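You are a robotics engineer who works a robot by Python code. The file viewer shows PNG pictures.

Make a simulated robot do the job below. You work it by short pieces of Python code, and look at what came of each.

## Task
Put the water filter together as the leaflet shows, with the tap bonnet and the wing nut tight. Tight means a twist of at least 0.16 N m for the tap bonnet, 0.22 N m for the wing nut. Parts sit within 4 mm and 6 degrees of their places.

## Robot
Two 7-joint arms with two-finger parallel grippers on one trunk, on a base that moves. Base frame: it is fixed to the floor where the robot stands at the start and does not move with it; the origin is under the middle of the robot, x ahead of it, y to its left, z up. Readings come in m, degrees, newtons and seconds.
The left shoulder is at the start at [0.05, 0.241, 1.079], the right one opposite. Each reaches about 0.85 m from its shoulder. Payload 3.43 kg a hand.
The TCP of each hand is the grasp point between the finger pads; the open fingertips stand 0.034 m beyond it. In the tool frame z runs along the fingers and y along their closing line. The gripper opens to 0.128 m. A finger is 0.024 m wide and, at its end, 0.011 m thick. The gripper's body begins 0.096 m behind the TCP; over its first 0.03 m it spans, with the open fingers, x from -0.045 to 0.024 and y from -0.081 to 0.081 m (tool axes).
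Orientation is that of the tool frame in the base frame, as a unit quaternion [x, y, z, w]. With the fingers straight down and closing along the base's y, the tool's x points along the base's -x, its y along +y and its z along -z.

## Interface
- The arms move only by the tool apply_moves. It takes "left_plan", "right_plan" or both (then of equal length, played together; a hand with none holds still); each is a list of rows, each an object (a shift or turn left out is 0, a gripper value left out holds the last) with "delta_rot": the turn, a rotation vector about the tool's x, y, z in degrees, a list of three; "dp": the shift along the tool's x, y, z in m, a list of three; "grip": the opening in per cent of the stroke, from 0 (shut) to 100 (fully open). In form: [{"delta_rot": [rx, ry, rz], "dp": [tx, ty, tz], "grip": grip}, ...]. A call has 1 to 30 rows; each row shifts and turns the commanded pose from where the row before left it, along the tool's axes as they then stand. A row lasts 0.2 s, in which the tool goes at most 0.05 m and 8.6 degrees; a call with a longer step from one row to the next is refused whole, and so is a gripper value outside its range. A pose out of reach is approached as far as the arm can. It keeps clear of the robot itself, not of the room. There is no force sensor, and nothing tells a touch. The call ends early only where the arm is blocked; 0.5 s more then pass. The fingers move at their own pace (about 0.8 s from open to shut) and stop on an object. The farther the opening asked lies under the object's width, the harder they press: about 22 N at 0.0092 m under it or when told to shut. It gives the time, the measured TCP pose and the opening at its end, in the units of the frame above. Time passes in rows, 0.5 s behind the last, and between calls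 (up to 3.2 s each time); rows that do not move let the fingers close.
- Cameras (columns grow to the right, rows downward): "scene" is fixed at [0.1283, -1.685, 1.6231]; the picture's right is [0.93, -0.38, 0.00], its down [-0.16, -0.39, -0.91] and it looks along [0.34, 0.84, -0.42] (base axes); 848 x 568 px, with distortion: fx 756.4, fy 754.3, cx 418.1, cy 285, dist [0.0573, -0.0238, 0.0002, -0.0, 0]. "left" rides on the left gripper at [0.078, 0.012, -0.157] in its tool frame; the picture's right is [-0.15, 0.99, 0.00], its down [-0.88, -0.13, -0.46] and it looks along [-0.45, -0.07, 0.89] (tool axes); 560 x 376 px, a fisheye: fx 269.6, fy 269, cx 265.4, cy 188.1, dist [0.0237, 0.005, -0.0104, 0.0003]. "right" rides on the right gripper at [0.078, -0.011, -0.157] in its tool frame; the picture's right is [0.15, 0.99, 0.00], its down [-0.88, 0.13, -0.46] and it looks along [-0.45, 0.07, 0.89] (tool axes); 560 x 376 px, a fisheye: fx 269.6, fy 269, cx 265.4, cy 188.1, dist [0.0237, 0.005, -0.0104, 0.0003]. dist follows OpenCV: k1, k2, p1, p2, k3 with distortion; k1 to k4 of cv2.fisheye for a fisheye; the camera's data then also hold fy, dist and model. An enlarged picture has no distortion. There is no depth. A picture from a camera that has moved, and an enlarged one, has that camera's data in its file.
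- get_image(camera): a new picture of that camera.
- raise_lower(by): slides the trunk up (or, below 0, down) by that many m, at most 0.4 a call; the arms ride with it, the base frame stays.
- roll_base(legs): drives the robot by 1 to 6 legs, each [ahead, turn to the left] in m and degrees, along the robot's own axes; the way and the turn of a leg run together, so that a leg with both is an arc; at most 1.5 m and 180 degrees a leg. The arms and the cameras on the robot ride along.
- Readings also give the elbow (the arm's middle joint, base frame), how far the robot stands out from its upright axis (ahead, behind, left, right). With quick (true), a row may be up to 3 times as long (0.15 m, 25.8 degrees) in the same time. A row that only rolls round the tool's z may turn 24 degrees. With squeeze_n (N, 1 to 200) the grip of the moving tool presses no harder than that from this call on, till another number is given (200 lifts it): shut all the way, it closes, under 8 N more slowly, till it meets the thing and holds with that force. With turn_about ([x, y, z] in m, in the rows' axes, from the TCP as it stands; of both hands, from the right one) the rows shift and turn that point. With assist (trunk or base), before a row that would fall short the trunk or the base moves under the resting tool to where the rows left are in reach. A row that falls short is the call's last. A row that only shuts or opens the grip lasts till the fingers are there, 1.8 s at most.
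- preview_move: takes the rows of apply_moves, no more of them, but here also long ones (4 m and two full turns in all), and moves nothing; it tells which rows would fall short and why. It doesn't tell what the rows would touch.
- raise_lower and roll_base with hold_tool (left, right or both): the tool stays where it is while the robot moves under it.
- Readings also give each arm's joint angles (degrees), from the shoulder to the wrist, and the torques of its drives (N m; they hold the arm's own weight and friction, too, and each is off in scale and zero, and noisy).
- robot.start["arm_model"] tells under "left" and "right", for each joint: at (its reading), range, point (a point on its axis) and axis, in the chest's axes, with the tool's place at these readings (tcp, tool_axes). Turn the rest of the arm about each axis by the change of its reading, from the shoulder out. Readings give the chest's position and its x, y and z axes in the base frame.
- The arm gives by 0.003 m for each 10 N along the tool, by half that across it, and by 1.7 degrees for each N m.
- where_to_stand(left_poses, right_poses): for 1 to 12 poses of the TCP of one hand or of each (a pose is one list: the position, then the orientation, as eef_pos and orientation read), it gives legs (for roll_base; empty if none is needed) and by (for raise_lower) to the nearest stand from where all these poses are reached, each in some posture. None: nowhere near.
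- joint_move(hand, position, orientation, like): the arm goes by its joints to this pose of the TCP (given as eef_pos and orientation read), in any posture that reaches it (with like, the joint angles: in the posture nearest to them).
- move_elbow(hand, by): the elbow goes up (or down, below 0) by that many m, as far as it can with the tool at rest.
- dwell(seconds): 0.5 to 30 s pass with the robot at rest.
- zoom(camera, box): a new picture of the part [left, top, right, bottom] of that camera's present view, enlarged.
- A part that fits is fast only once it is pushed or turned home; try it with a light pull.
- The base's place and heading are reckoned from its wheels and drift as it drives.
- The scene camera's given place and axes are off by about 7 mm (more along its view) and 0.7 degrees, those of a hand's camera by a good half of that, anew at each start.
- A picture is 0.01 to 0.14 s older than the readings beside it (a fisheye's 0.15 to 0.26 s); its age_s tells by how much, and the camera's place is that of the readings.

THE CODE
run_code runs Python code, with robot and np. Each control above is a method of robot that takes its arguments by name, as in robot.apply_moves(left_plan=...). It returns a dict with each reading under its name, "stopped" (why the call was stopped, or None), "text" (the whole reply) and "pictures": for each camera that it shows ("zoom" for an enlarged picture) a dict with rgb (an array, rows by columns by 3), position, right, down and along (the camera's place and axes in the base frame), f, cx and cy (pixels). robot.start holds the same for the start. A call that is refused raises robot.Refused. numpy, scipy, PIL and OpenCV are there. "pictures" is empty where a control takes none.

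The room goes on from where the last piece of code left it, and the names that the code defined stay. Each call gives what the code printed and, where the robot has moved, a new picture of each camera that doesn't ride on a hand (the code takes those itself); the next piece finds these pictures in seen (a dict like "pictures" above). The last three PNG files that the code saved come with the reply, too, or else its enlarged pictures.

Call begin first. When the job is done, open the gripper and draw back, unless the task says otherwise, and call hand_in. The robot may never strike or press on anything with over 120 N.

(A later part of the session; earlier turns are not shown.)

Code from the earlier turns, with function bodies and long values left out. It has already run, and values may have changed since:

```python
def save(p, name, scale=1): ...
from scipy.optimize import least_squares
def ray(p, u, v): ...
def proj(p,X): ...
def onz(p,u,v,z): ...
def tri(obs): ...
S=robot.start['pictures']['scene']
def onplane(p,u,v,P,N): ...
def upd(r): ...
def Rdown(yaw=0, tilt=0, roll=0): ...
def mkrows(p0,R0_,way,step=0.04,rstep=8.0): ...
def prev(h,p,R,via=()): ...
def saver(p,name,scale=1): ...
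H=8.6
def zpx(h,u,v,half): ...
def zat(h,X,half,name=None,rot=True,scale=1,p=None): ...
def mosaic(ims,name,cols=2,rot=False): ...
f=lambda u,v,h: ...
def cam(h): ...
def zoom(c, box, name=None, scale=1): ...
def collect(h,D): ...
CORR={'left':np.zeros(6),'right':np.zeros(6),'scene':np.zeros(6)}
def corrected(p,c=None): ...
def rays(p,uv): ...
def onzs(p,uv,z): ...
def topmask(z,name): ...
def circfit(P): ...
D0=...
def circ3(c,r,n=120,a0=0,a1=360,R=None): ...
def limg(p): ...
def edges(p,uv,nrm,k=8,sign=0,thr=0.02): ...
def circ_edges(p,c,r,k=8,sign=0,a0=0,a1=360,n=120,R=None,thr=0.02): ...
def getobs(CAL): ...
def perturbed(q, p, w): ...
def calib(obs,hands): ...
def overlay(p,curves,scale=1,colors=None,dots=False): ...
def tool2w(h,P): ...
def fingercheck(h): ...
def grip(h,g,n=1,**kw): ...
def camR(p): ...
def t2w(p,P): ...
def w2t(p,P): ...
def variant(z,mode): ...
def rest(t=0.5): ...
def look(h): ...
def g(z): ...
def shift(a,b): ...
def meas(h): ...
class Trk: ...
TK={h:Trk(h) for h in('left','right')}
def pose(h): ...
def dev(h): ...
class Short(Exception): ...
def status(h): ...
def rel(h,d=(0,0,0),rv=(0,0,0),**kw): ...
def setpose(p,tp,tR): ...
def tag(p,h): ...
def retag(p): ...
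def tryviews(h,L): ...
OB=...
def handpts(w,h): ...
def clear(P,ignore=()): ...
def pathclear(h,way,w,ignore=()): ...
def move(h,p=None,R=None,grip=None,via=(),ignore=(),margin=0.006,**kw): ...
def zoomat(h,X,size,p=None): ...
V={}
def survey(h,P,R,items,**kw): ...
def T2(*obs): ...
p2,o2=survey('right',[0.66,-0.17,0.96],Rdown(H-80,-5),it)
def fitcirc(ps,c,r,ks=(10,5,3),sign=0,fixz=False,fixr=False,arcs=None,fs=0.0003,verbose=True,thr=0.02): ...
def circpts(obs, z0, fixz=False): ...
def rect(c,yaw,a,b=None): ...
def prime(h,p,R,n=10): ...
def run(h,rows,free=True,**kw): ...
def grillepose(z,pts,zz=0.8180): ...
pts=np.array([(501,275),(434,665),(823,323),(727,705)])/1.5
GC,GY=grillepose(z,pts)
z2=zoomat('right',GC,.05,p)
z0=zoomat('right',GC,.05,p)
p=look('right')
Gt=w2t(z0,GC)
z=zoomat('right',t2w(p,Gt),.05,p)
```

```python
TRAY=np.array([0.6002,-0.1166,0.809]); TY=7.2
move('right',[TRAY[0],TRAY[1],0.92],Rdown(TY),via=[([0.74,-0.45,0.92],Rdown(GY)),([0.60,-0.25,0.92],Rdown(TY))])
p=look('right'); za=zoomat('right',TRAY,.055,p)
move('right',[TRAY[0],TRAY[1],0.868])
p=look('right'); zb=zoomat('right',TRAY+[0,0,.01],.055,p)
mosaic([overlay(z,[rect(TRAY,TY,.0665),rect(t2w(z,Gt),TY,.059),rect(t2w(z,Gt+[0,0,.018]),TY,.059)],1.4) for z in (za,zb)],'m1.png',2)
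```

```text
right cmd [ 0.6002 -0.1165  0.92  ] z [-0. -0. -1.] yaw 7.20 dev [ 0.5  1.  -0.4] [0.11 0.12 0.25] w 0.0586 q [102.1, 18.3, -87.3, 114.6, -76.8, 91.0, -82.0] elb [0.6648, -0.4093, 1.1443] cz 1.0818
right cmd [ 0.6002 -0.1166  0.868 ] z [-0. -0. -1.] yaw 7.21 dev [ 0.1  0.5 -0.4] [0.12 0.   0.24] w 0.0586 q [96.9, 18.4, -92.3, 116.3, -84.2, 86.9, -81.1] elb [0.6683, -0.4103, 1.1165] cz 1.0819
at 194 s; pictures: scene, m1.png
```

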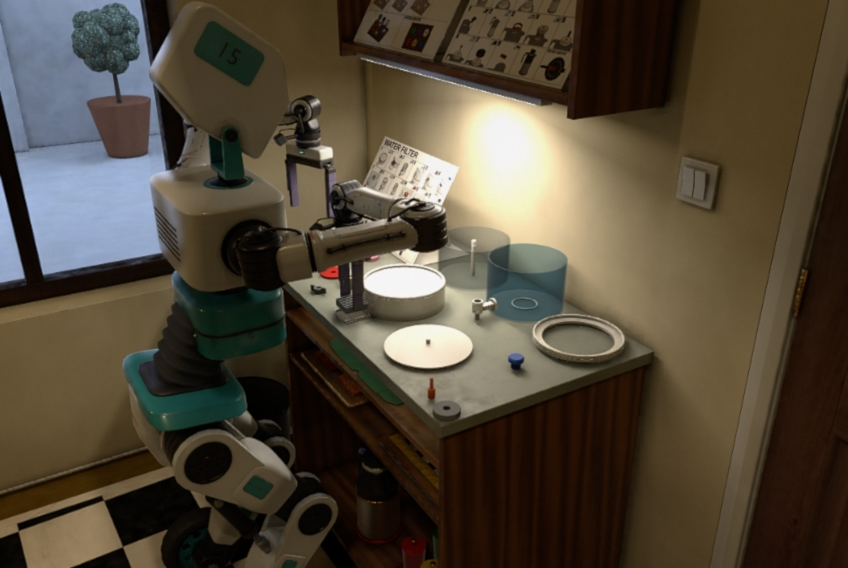

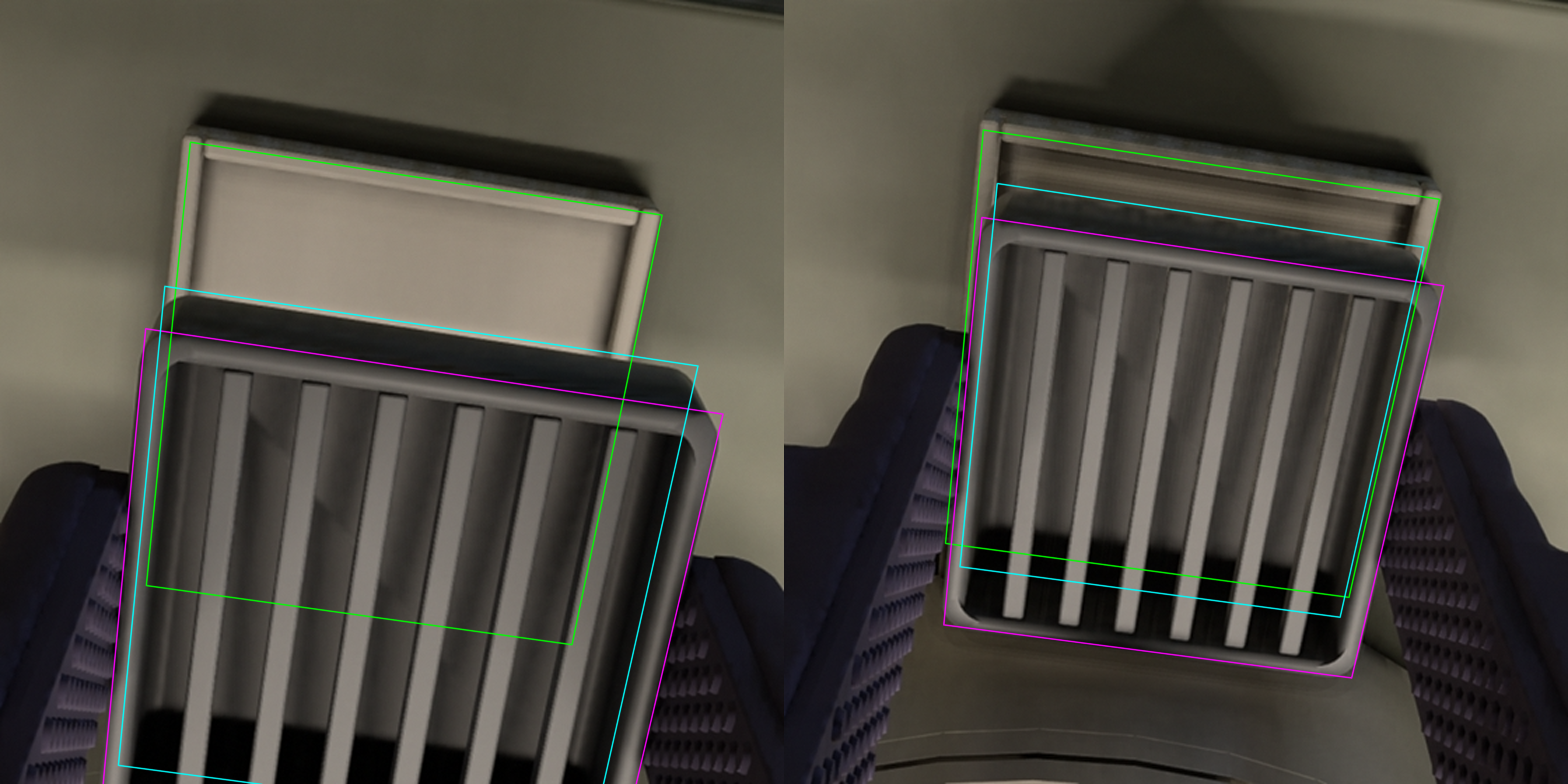

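```python
move('left',[0.66,0.09,0.93],Rdown(H,0,-25))
move('right',[TRAY[0]-0.001,TRAY[1]-0.0004,0.858])
pl=look('left'); zl=zoomat('left',TRAY,.055,pl); zb=zoomat('right',TRAY+[0,0,.005],.055)
G_=t2w(zb,Gt); Gb=t2w(zb,Gt+[0,0,.018])
mosaic([overlay(z,[rect(TRAY,TY,.0665),rect(G_,TY,.059),rect(Gb,TY,.059)],1.5) for z in (zl,zb)],'m1.png',2)
```

```text
left cmd [0.66   0.0901 0.9299] z [ 0.063 -0.418 -0.906] yaw 8.59 dev [-0.4  1.3 -1.2] [-0.   -0.14 -0.22] w 0.1281 q [109.9, 59.4, -102.6, 111.9, -62.7, 71.3, -131.6] elb [0.4126, 0.3795, 1.1357] cz 1.0796
right cmd [ 0.5992 -0.117   0.8579] z [-0. -0. -1.] yaw 7.21 dev [ 1.8 -1.1 -1.7] [0.22 0.12 0.24] w 0.0586 q [96.1, 18.4, -93.1, 116.6, -85.3, 86.2, -80.8] elb [0.6677, -0.4104, 1.1126] cz 1.0796
at 196 s; pictures: scene, m1.png
```

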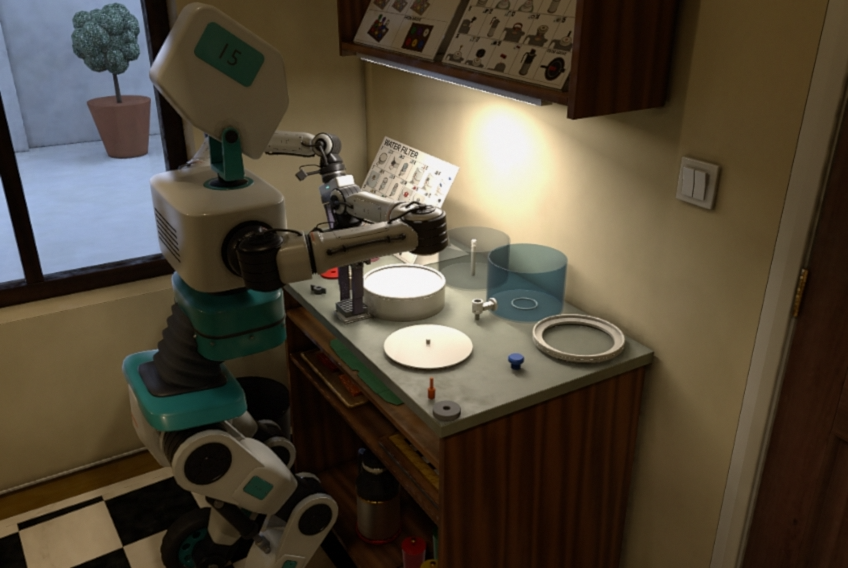

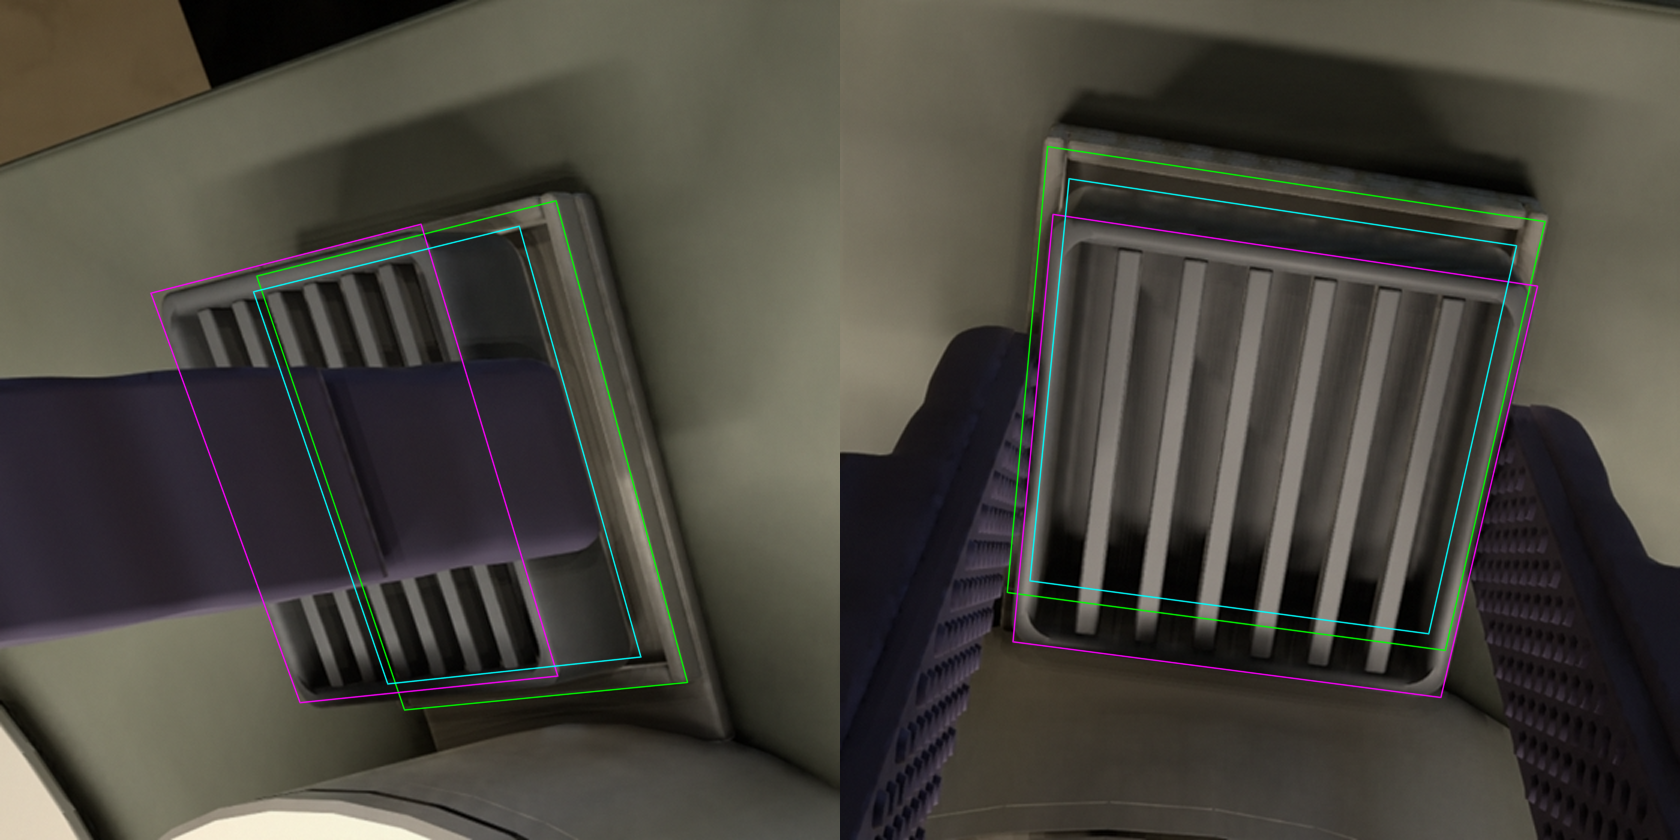

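```python
for zz in (0.853,0.8495,0.847):
    move('right',[TRAY[0]-0.0016,TRAY[1]-0.0005,zz],step=0.004,ignore=['tray'],free=zz>0.85)
pl=look('left'); zl=zoomat('left',TRAY,.055,pl); zb=zoomat('right',TRAY+[0,0,.005],.055)
G_=t2w(zb,Gt); Gb=t2w(zb,Gt+[0,0,.018])
mosaic([overlay(z,[rect(G_,TY,.059)],1.5) for z in (zl,zb)],'m1.png',2)
```

```text
right cmd [ 0.5986 -0.1171  0.853 ] z [-0.  0. -1.] yaw 7.22 dev [ 0.3  0.2 -0. ] [ 0.21 -0.    0.23] w 0.0586 q [95.6, 18.3, -93.5, 116.7, -86.0, 85.9, -80.6] elb [0.6671, -0.4087, 1.1078] cz 1.0796
right cmd [ 0.5986 -0.1171  0.8495] z [-0.  0. -1.] yaw 7.22 dev [ 0.8 -0.5  0.6] [ 0.21 -0.    0.23] w 0.0586 q [95.3, 18.4, -93.8, 116.9, -86.5, 85.6, -80.5] elb [0.6667, -0.4104, 1.104] cz 1.0796
right cmd [ 0.5986 -0.1171  0.847 ] z [-0.  0. -1.] yaw 7.22 dev [-0.3  0.4  1. ] [-0.01 -0.13  0.23] w 0.0586 q [95.2, 18.4, -94.0, 116.9, -86.7, 85.6, -80.4] elb [0.6667, -0.4104, 1.104] cz 1.0797
at 198 s; pictures: scene, m1.png
```

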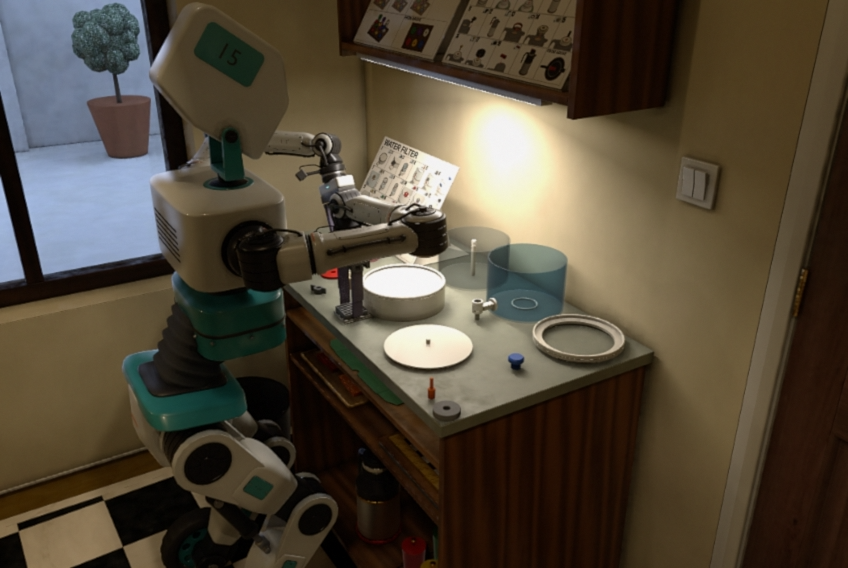

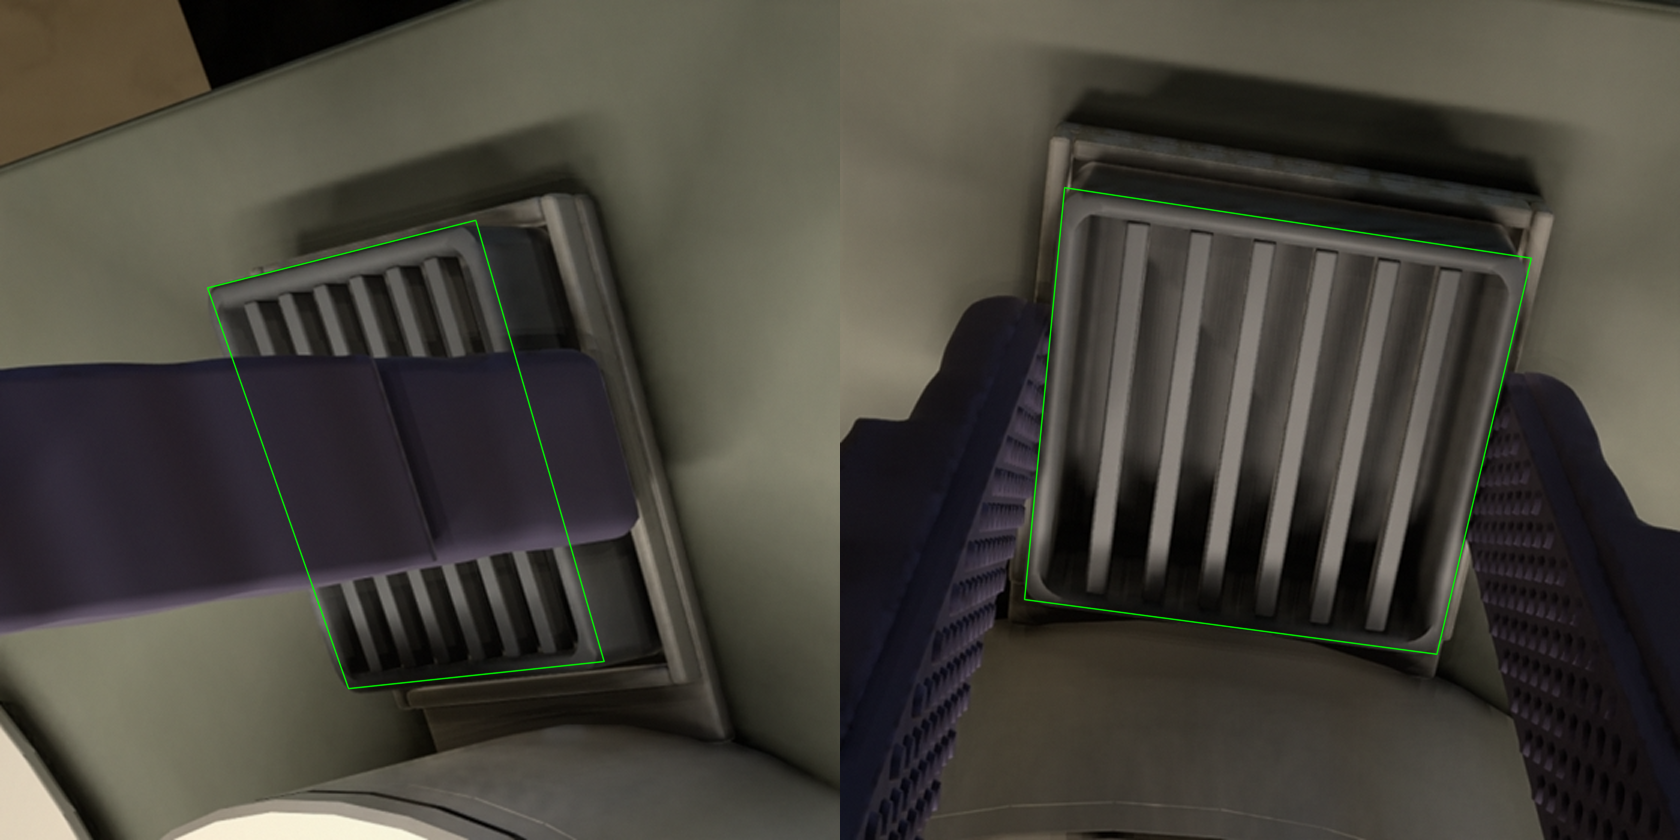

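```python
move('right',[TRAY[0]-0.0016,TRAY[1]-0.0005,0.844],step=0.004,ignore=['tray','table'],free=False)
rest(); status('right')
move('right',[TRAY[0]-0.0016,TRAY[1]-0.0005,0.848],step=0.004,ignore=['tray','table'],free=False)
grip('right',58)
rel('right',[0,0,0.09],ignore=['tray'],step=0.02); grip('right',100)
OB['tray']=[.599,-.117,.045,.8,.823,0]
pl=look('left'); zl=zoomat('left',TRAY,.055,pl); zb=zoomat('right',TRAY+[0,0,.005],.055)
zs=zoom('scene',[325,290,385,330])
mosaic([zl,zb,zs],'m1.png',2)
V['base'].append(zoomat('left',[.74,-.098,.868],.125,pl))
```

```text
right cmd [ 0.5986 -0.1171  0.844 ] z [-0.  0. -1.] yaw 7.22 dev [-0.3  0.5  3.9] [-0.01 -0.13  0.23] w 0.0586 q [95.2, 18.3, -94.0, 116.9, -86.7, 85.6, -80.4] elb [0.6667, -0.4104, 1.104] cz 1.0798
right cmd [ 0.5986 -0.1171  0.844 ] z [-0.  0. -1.] yaw 7.22 dev [-0.3  0.5  3.9] [-0.01 -0.13  0.23] w 0.0586 q [95.2, 18.3, -94.0, 116.9, -86.7, 85.6, -80.4] elb [0.6667, -0.4104, 1.104] cz 1.0797
right cmd [ 0.5986 -0.1171  0.848 ] z [-0.  0. -1.] yaw 7.22 dev [-0.2  0.5  0. ] [-0.01 -0.01  0.23] w 0.0586 q [95.3, 18.3, -93.9, 116.9, -86.6, 85.7, -80.4] elb [0.6667, -0.4104, 1.104] cz 1.0794
right cmd [ 0.5986 -0.1171  0.9381] z [-0.  0. -1.] yaw 7.23 dev [-0.3  0.3  0.4] [ 0.09 -0.01  0.22] w 0.074 q [103.9, 18.5, -85.2, 114.0, -74.2, 92.8, -82.2] elb [0.6596, -0.412, 1.1523] cz 1.0799
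at 204 s; pictures: scene, m1.png
```

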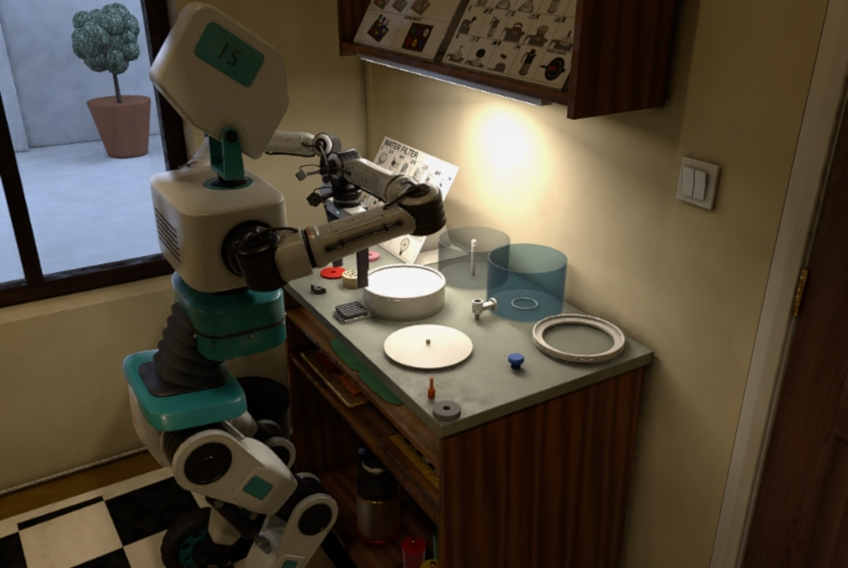

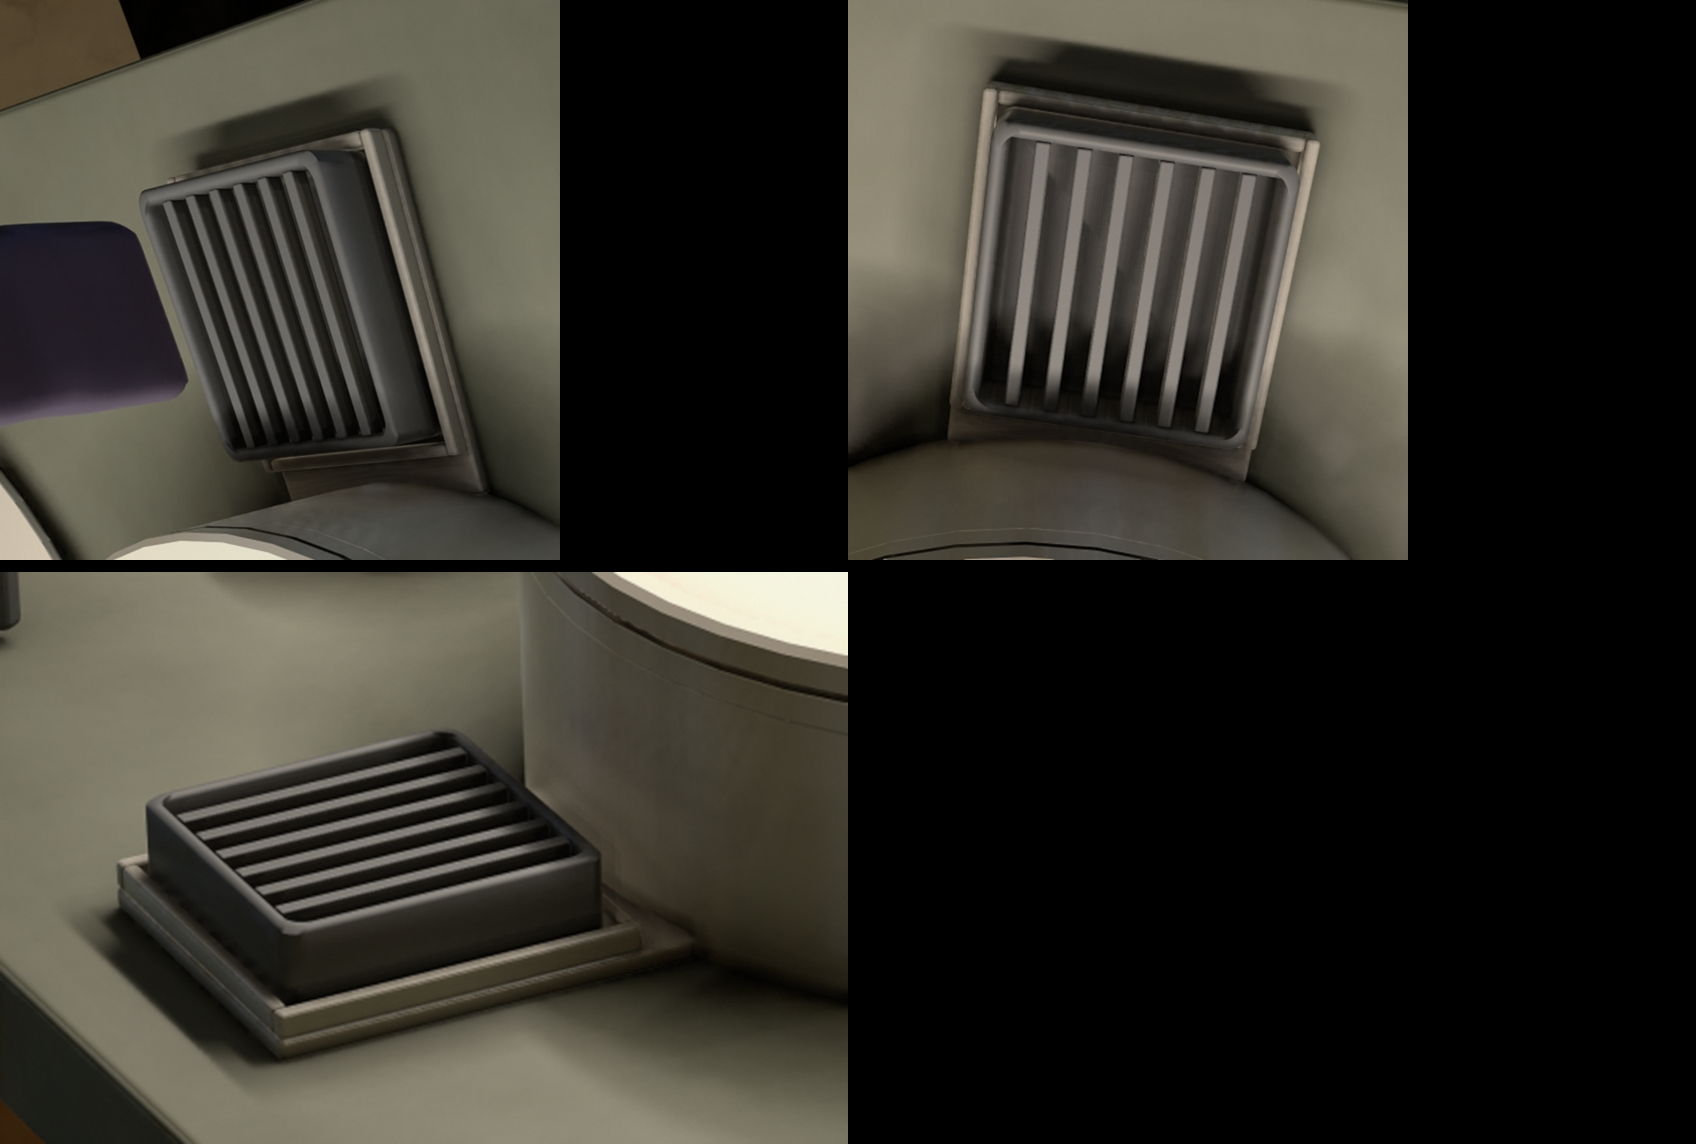

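```python
OB['tank']=[1.012,-.223,.097,.8,.925,0.088]; OB['upper']=[.972,-.016,.097,.8,.915,0.088]; OB['ring']=[1.026,-.438,.104,.8,.825,0.07]
move('left',[0.62,0.22,1.0],Rdown(H+10))
it=dict(base=([.74,-.098,.868],.125),tank=([1.012,-.223,.87],.14),tap=([.885,-.234,.83],.045),upper=([.972,-.016,.86],.14),ring=([1.026,-.438,.81],.125))
V['base']=[]
p1,o1=survey('right',[0.80,-0.14,1.02],Rdown(H,5),it,via=[([0.62,-0.14,1.0],Rdown(H))])
p2,o2=survey('right',[0.93,-0.25,1.03],Rdown(H,20),it)
p3,o3=survey('right',[0.87,-0.30,1.02],Rdown(H-80,0,15),it)
mosaic([p1,p2,p3],'a.png',3); mosaic([o1[0],o1[1],o1[2],o2[1],o2[3],o2[4],o3[1],o3[2],o3[4]],'m1.png',3)
```

```text
left cmd [0.62 0.22 1.  ] z [-0. -0. -1.] yaw 18.60 dev [-1.2  0.8 -0.2] [-0.46  0.04 -0.07] w 0.1281 q [124.8, 63.2, -103.2, 108.7, -69.2, 101.8, -124.3] elb [0.3775, 0.3832, 1.1674] cz 1.0804
right cmd [ 0.8  -0.14  1.02] z [ 0.086  0.013 -0.996] yaw 8.61 dev [-0.3 -0.3  1.1] [-0.06  0.16  0.35] w 0.1282 q [107.6, 16.8, -84.4, 73.6, -80.7, 102.3, -121.7] elb [0.6533, -0.4059, 1.1763] cz 1.0816
CLEARANCE {'cabinet': -0.0151}
Traceback (most recent call last):
  File "code41", line 6, in <module>
    p2,o2=survey('right',[0.93,-0.25,1.03],Rdown(H,20),it)
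          ~~~~~~^^^^^^^^^^^^^^^^^^^^^^^^^^^^^^^^^^^^^^^^^^
  File "code28", line 15, in survey
    if P is not None or R is not None: move(h,P,R,**kw)
                                       ~~~~^^^^^^^^^^^^
  File "code27", line 45, in move
    if bad: print('CLEARANCE',bad); raise Short()
                                    ^^^^^^^^^^^^^
Short
at 207 s; pictures: scene, 645_zoom.png, 646_zoom.png, 647_zoom.png
```

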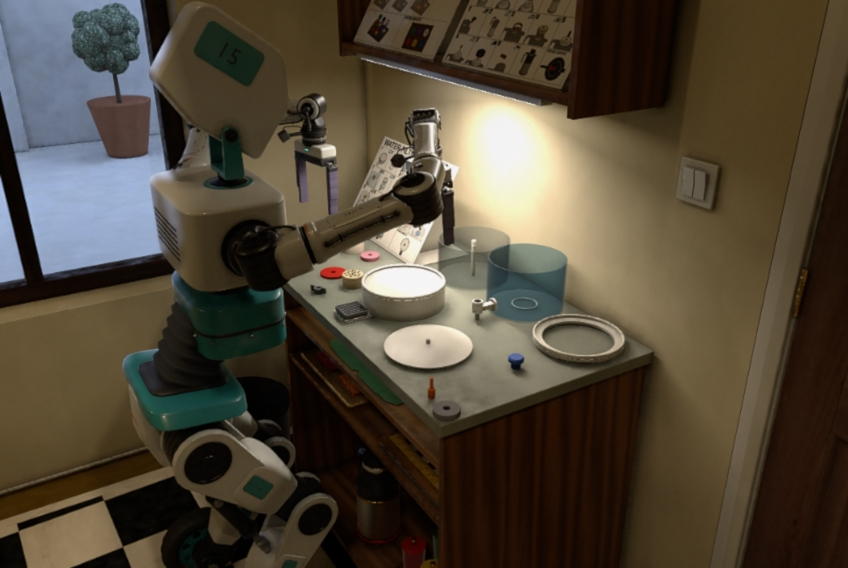

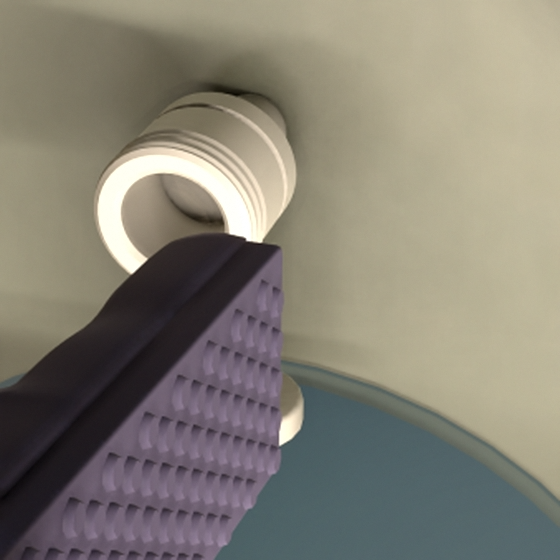

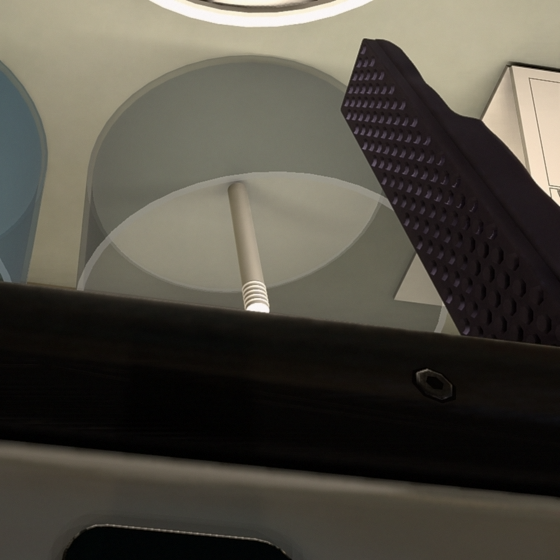

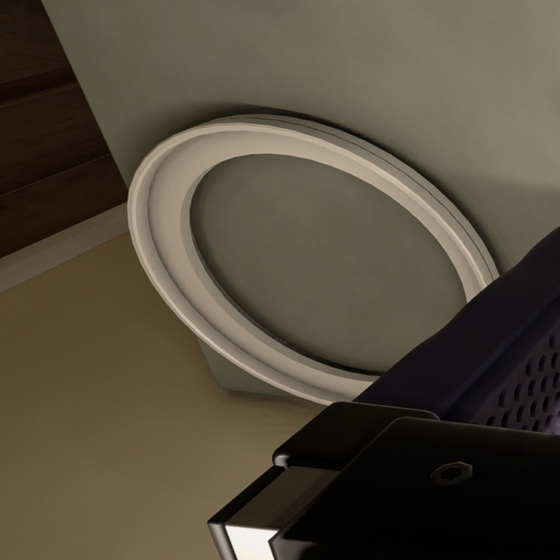

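```python
p2,o2=survey('right',[0.92,-0.25,0.985],Rdown(H,25),it,via=[([0.82,-0.2,0.99],Rdown(H,15))])
p3,o3=survey('right',[0.88,-0.30,0.985],Rdown(H-80,0,15),it)
mosaic([o1[0],o1[1],o2[2],o2[1],o2[3],o2[4],o3[1],o3[2],o3[4]],'m1.png',3)
move('right',[0.74,-0.33,0.98],Rdown(H-40))
move('left',[0.72,0.0,1.12],Rdown(H-15,85))
pl=look('left'); save(pl,'l.png',2.5)
```

```text
right cmd [ 0.9201 -0.2501  0.985 ] z [ 0.418  0.063 -0.906] yaw 8.60 dev [ 1.3 -2.4  0.1] [-0.26 -0.05  0.04] w 0.1282 q [102.3, 34.8, -87.4, 80.6, -99.7, 83.9, -133.9] elb [0.6407, -0.4954, 1.1405] cz 1.0817
right cmd [ 0.88  -0.3    0.985] z [ 0.245  0.082 -0.966] yaw -71.40 dev [-0.8  0.6  0.1] [-0.05  0.09 -0.21] w 0.1282 q [102.1, 41.7, -83.9, 82.2, -90.6, 92.5, -58.9] elb [0.6218, -0.53, 1.1326] cz 1.079
right cmd [ 0.74 -0.33  0.98] z [-0.  0. -1.] yaw -31.40 dev [0.6 0.2 0.9] [-0.   -0.    0.18] w 0.1282 q [103.6, 52.2, -82.2, 104.0, -77.1, 105.7, -85.8] elb [0.5888, -0.5766, 1.1295] cz 1.0794
PREVIEW left hand would fall short: row 2 (row 2: joint 4 at its end (1 is at the shoulder); short by 0.055 m and 19.0 degrees; the last pose is in reach with the trunk moved by -0.05 m; with assist the robot looks for a place from which the rows are in reach)
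Traceback (most recent call last):
  File "code42", line 5, in <module>
    move('left',[0.72,0.0,1.12],Rdown(H-15,85))
    ~~~~^^^^^^^^^^^^^^^^^^^^^^^^^^^^^^^^^^^^^^^
  File "code27", line 46, in move
    return _move(h,p,R,grip=grip,via=via,**kw)
  File "code25", line 45, in move
    if 'every row' not in t: print('PREVIEW',t); raise Short()
                                                 ^^^^^^^^^^^^^
Short
at 214 s; pictures: scene, m1.png
```

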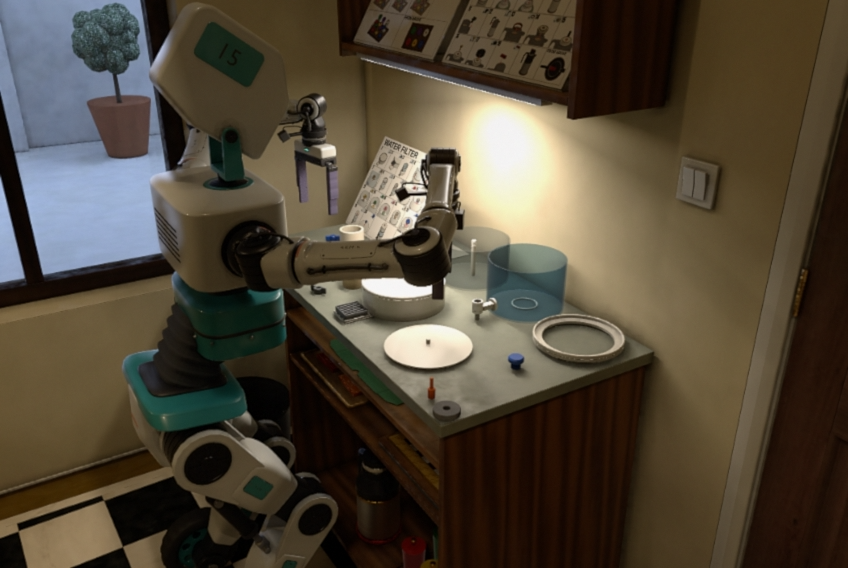

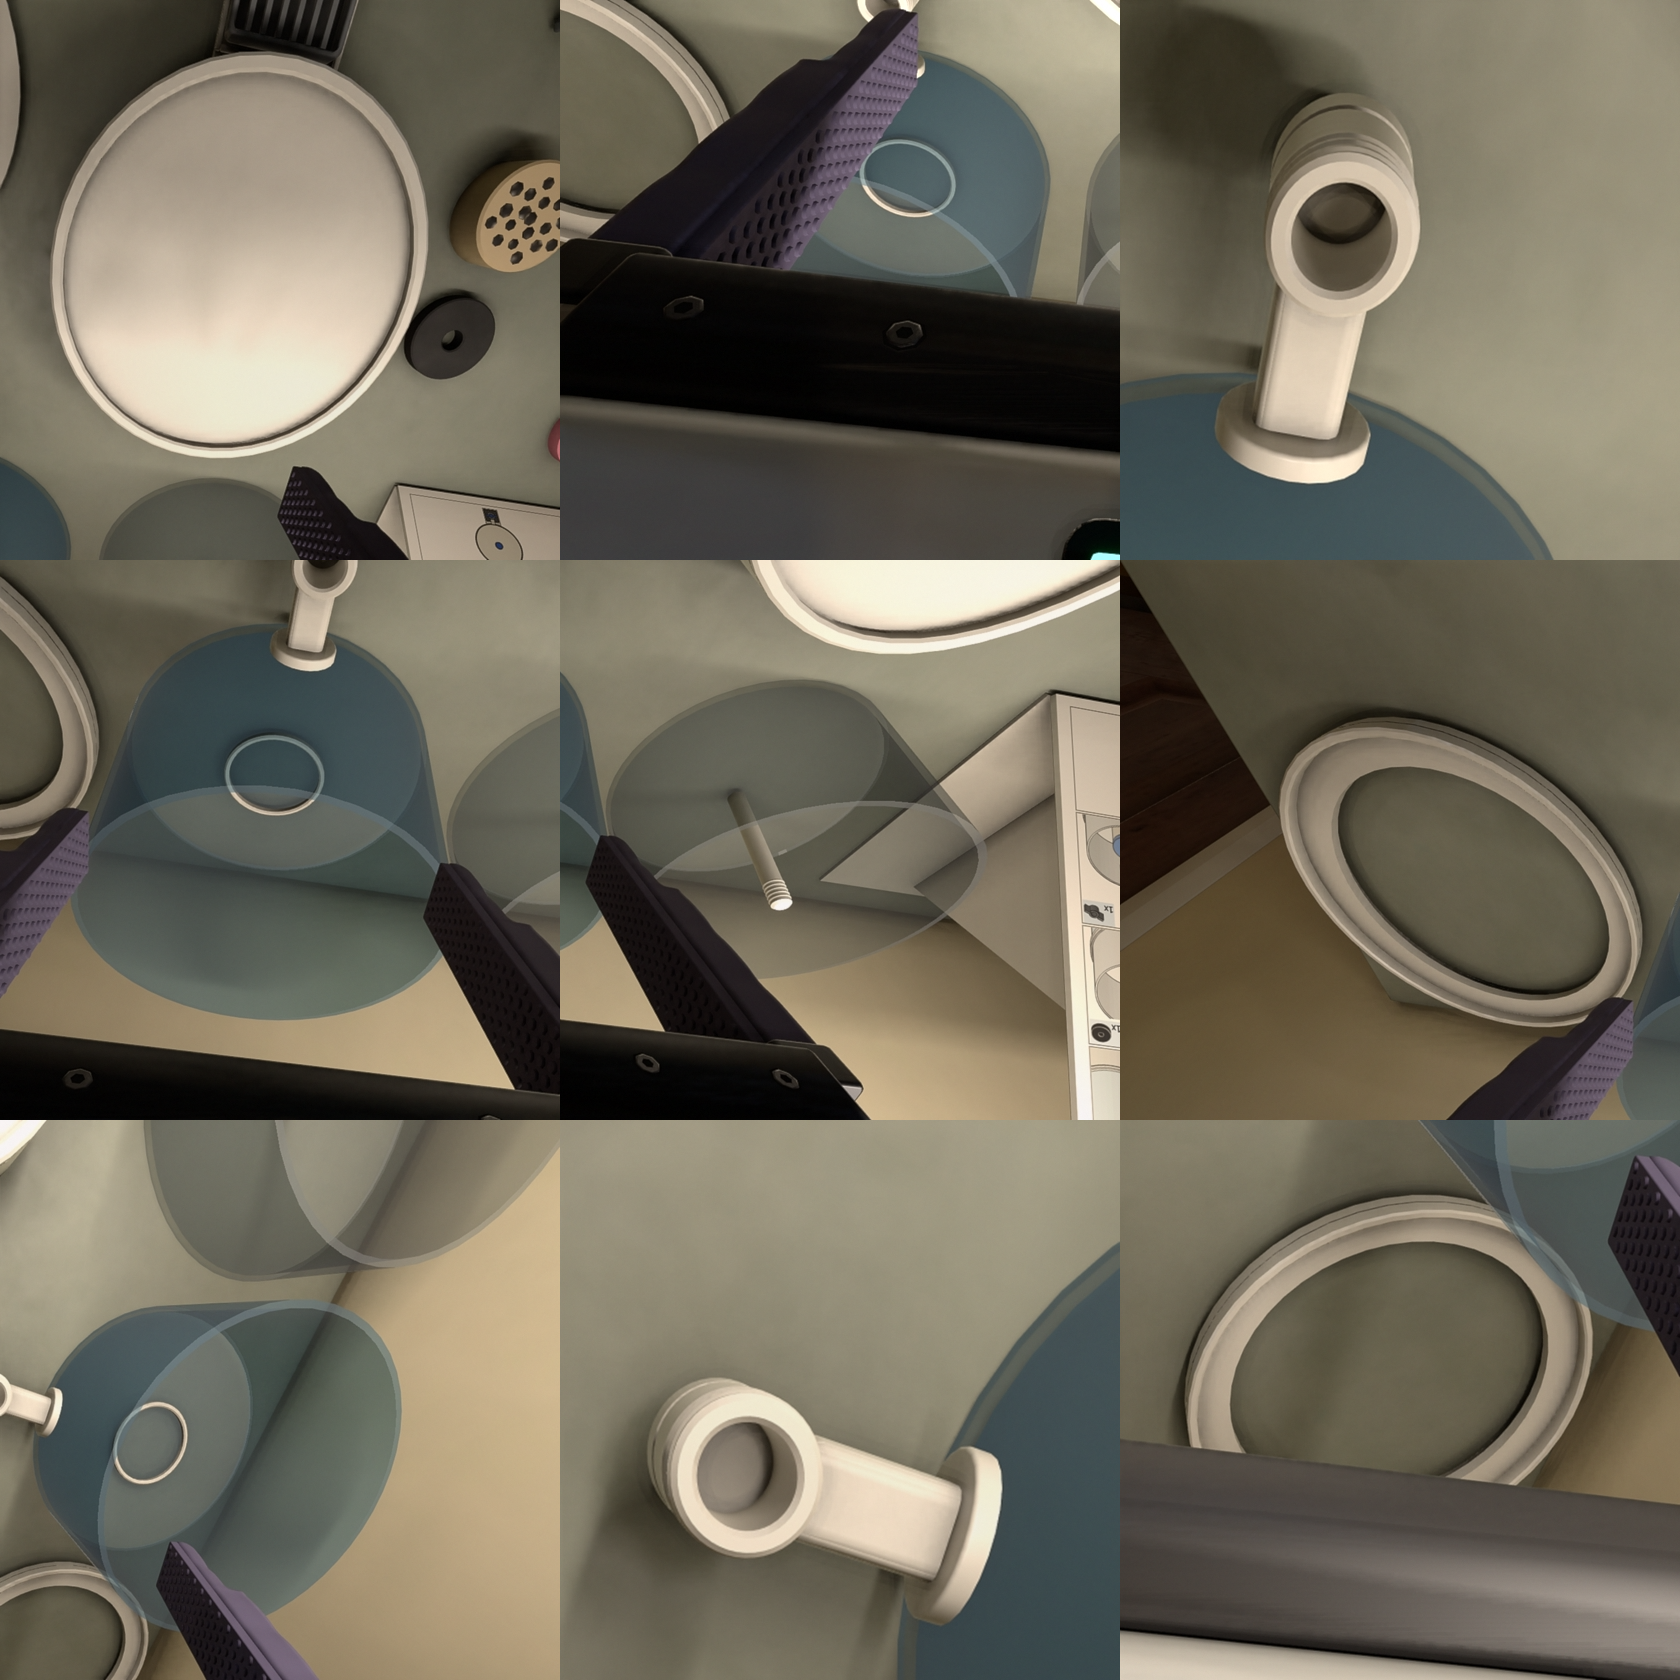

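```python
X,e=T2((o2[2],224,237),(o3[2],190,355)); print(X,e)
TAPH=fitcirc([o2[2],o3[2]],X,0.0085,ks=(8,4,3))
X,e=T2((o2[1],274,215),(o3[1],151,323)); print('inner ring',X,e)
IR=fitcirc([o2[1],o3[1]],X,0.031,ks=(4,3),sign=-1)
c0=circpts([(o2[1],[(72,322),(290,459),(260,226),(150,439),(400,430),(400,278),(110,263)]),(o3[1],[(401,290),(300,180),(100,400),(340,440),(170,250)])],0.92)
RIM=fitcirc([o2[1],o3[1]],c0[:3],c0[3],ks=(3,2))
ims=[overlay(p,[circ3(RIM[:3],RIM[3]),circ3([RIM[0],RIM[1],.80],RIM[3]),circ3(IR[:3],IR[3]),TAPH[:3]],1.45) for p in (o2[1],o3[1])]
mosaic(ims,'m1.png')
SZ=[zoom('scene',b) for b in ([400,320,460,360],[490,345,550,385],[310,245,390,298],[450,225,540,320])]
mosaic(SZ,'m2.png')
```

```text
[ 0.8695 -0.2486  0.847 ] [0.0009, 0.0009]
circle [ 0.8695 -0.2484  0.8457  0.0086] n [120, 55] inl 0.9 med mm 0.04
inner ring [ 1.0187 -0.2266  0.792 ] [0.0005, 0.0005]
circle [ 1.0131 -0.2279  0.8017  0.0327] n [120, 120] inl 0.51 med mm 0.29
pts circle [ 1.0142 -0.2304  0.9272  0.0957] res mm 4.15
circle [ 1.0106 -0.2317  0.9298  0.0938] n [55, 65] inl 0.4 med mm 0.39
at 214 s; pictures: m1.png, m2.png
```

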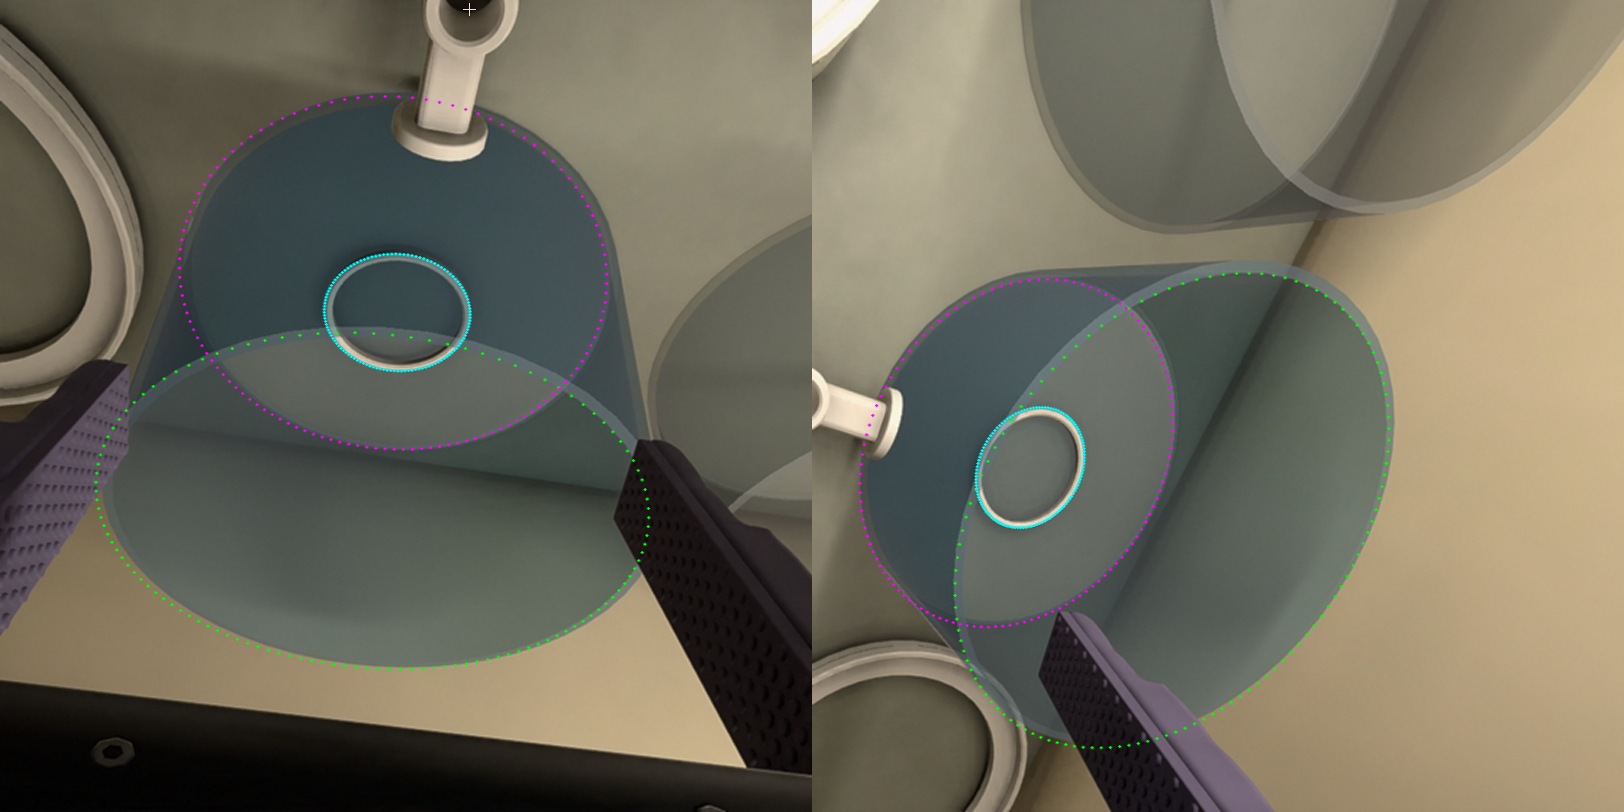

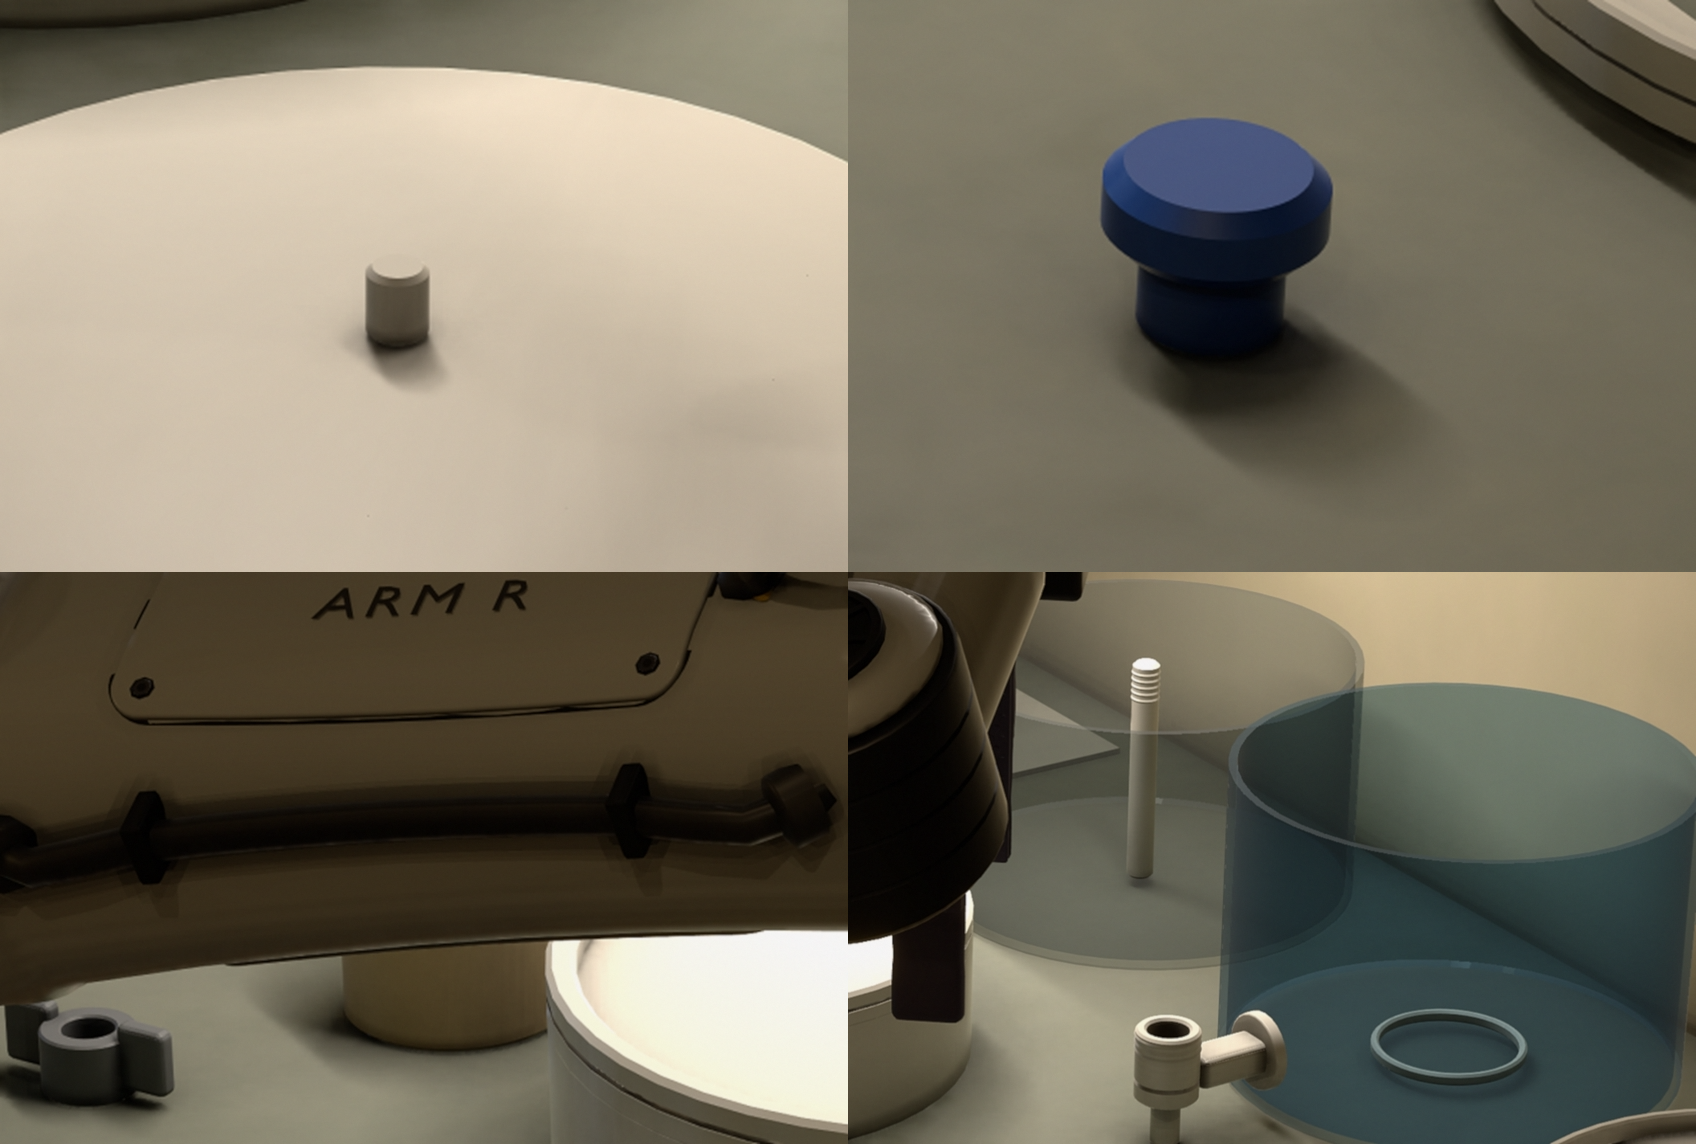

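```python
zA=zoom('scene',[245,210,405,320])
pts=[(SZ[0],398,267,[0.7052,-0.3369,0.8255]),(SZ[1],370,165,[0.8437,-0.4811,0.8275]),(SZ[3],320,456,TAPH[:3])]
for n,(u,v) in dict(red=(699,482),yellow=(418,385),green=(558,307),pink=(983,348),blue=(282,316)).items():
    pts.append((zA,(u+.5)/1.5-.5,(v+.5)/1.5-.5,[D0[n][0],D0[n][1],D0[n][2]+0.0003]))
def f(c):
    o=[]
    for z,u,v,X in pts:
        oo,d=ray(corrected(z,c),u,v); o+=list(np.cross(np.array(X)-oo,d)/0.0007)
    return np.r_[o,c[:3]/0.012,c[3:]/np.radians(1)]
s_=least_squares(f,np.zeros(6),x_scale=0.001); CORR['scene']=s_.x; print(s_.x[:3]*1000,np.degrees(s_.x[3:]),np.linalg.norm(s_.fun[:-6].reshape(-1,3),axis=1)*0.7)
S['hand']='scene'
zt=zoom('scene',[465,230,595,330]); 
print('rod top',T2((SZ[3],298,92),(o2[3],222,343)))
print('inner ring',T2((SZ[3],601,473),(o2[1],274,215),(o3[1],151,323)))
c0=circpts([(o2[1],[(290,459),(260,226),(150,439),(400,430),(400,278),(110,263)]),(o3[1],[(401,290),(300,180),(100,400),(170,250)]),(SZ[3],[(380,190),(600,111),(620,291),(800,160),(450,261)])],0.925)
RIM=fitcirc([o2[1],o3[1],zt],c0[:3],c0[3],ks=(2,2))
ims=[overlay(p,[circ3(RIM[:3],RIM[3]),circ3([RIM[0],RIM[1],.80],RIM[3])],1.0) for p in (zt,o2[1],o3[1])]
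mosaic(ims,'m1.png')
```

```text
[ 5.3808  5.1547 -0.2096] [ 0.1053  0.346  -0.3194] [0.0189 1.1693 1.7218 0.4231 0.5561 0.4513 0.6694 0.3981]
rod top (array([ 0.9748, -0.0126,  0.9005]), [0.0005, 0.0005])
inner ring (array([ 1.01  , -0.2278,  0.8041]), [0.0006, 0.0011, 0.0015])
pts circle [ 1.0114 -0.2302  0.9272  0.0949] res mm 9.52
circle [ 1.0108 -0.2295  0.9274  0.0948] n [83, 56, 47] inl 0.51 med mm 0.27
at 214 s; pictures: m1.png
```

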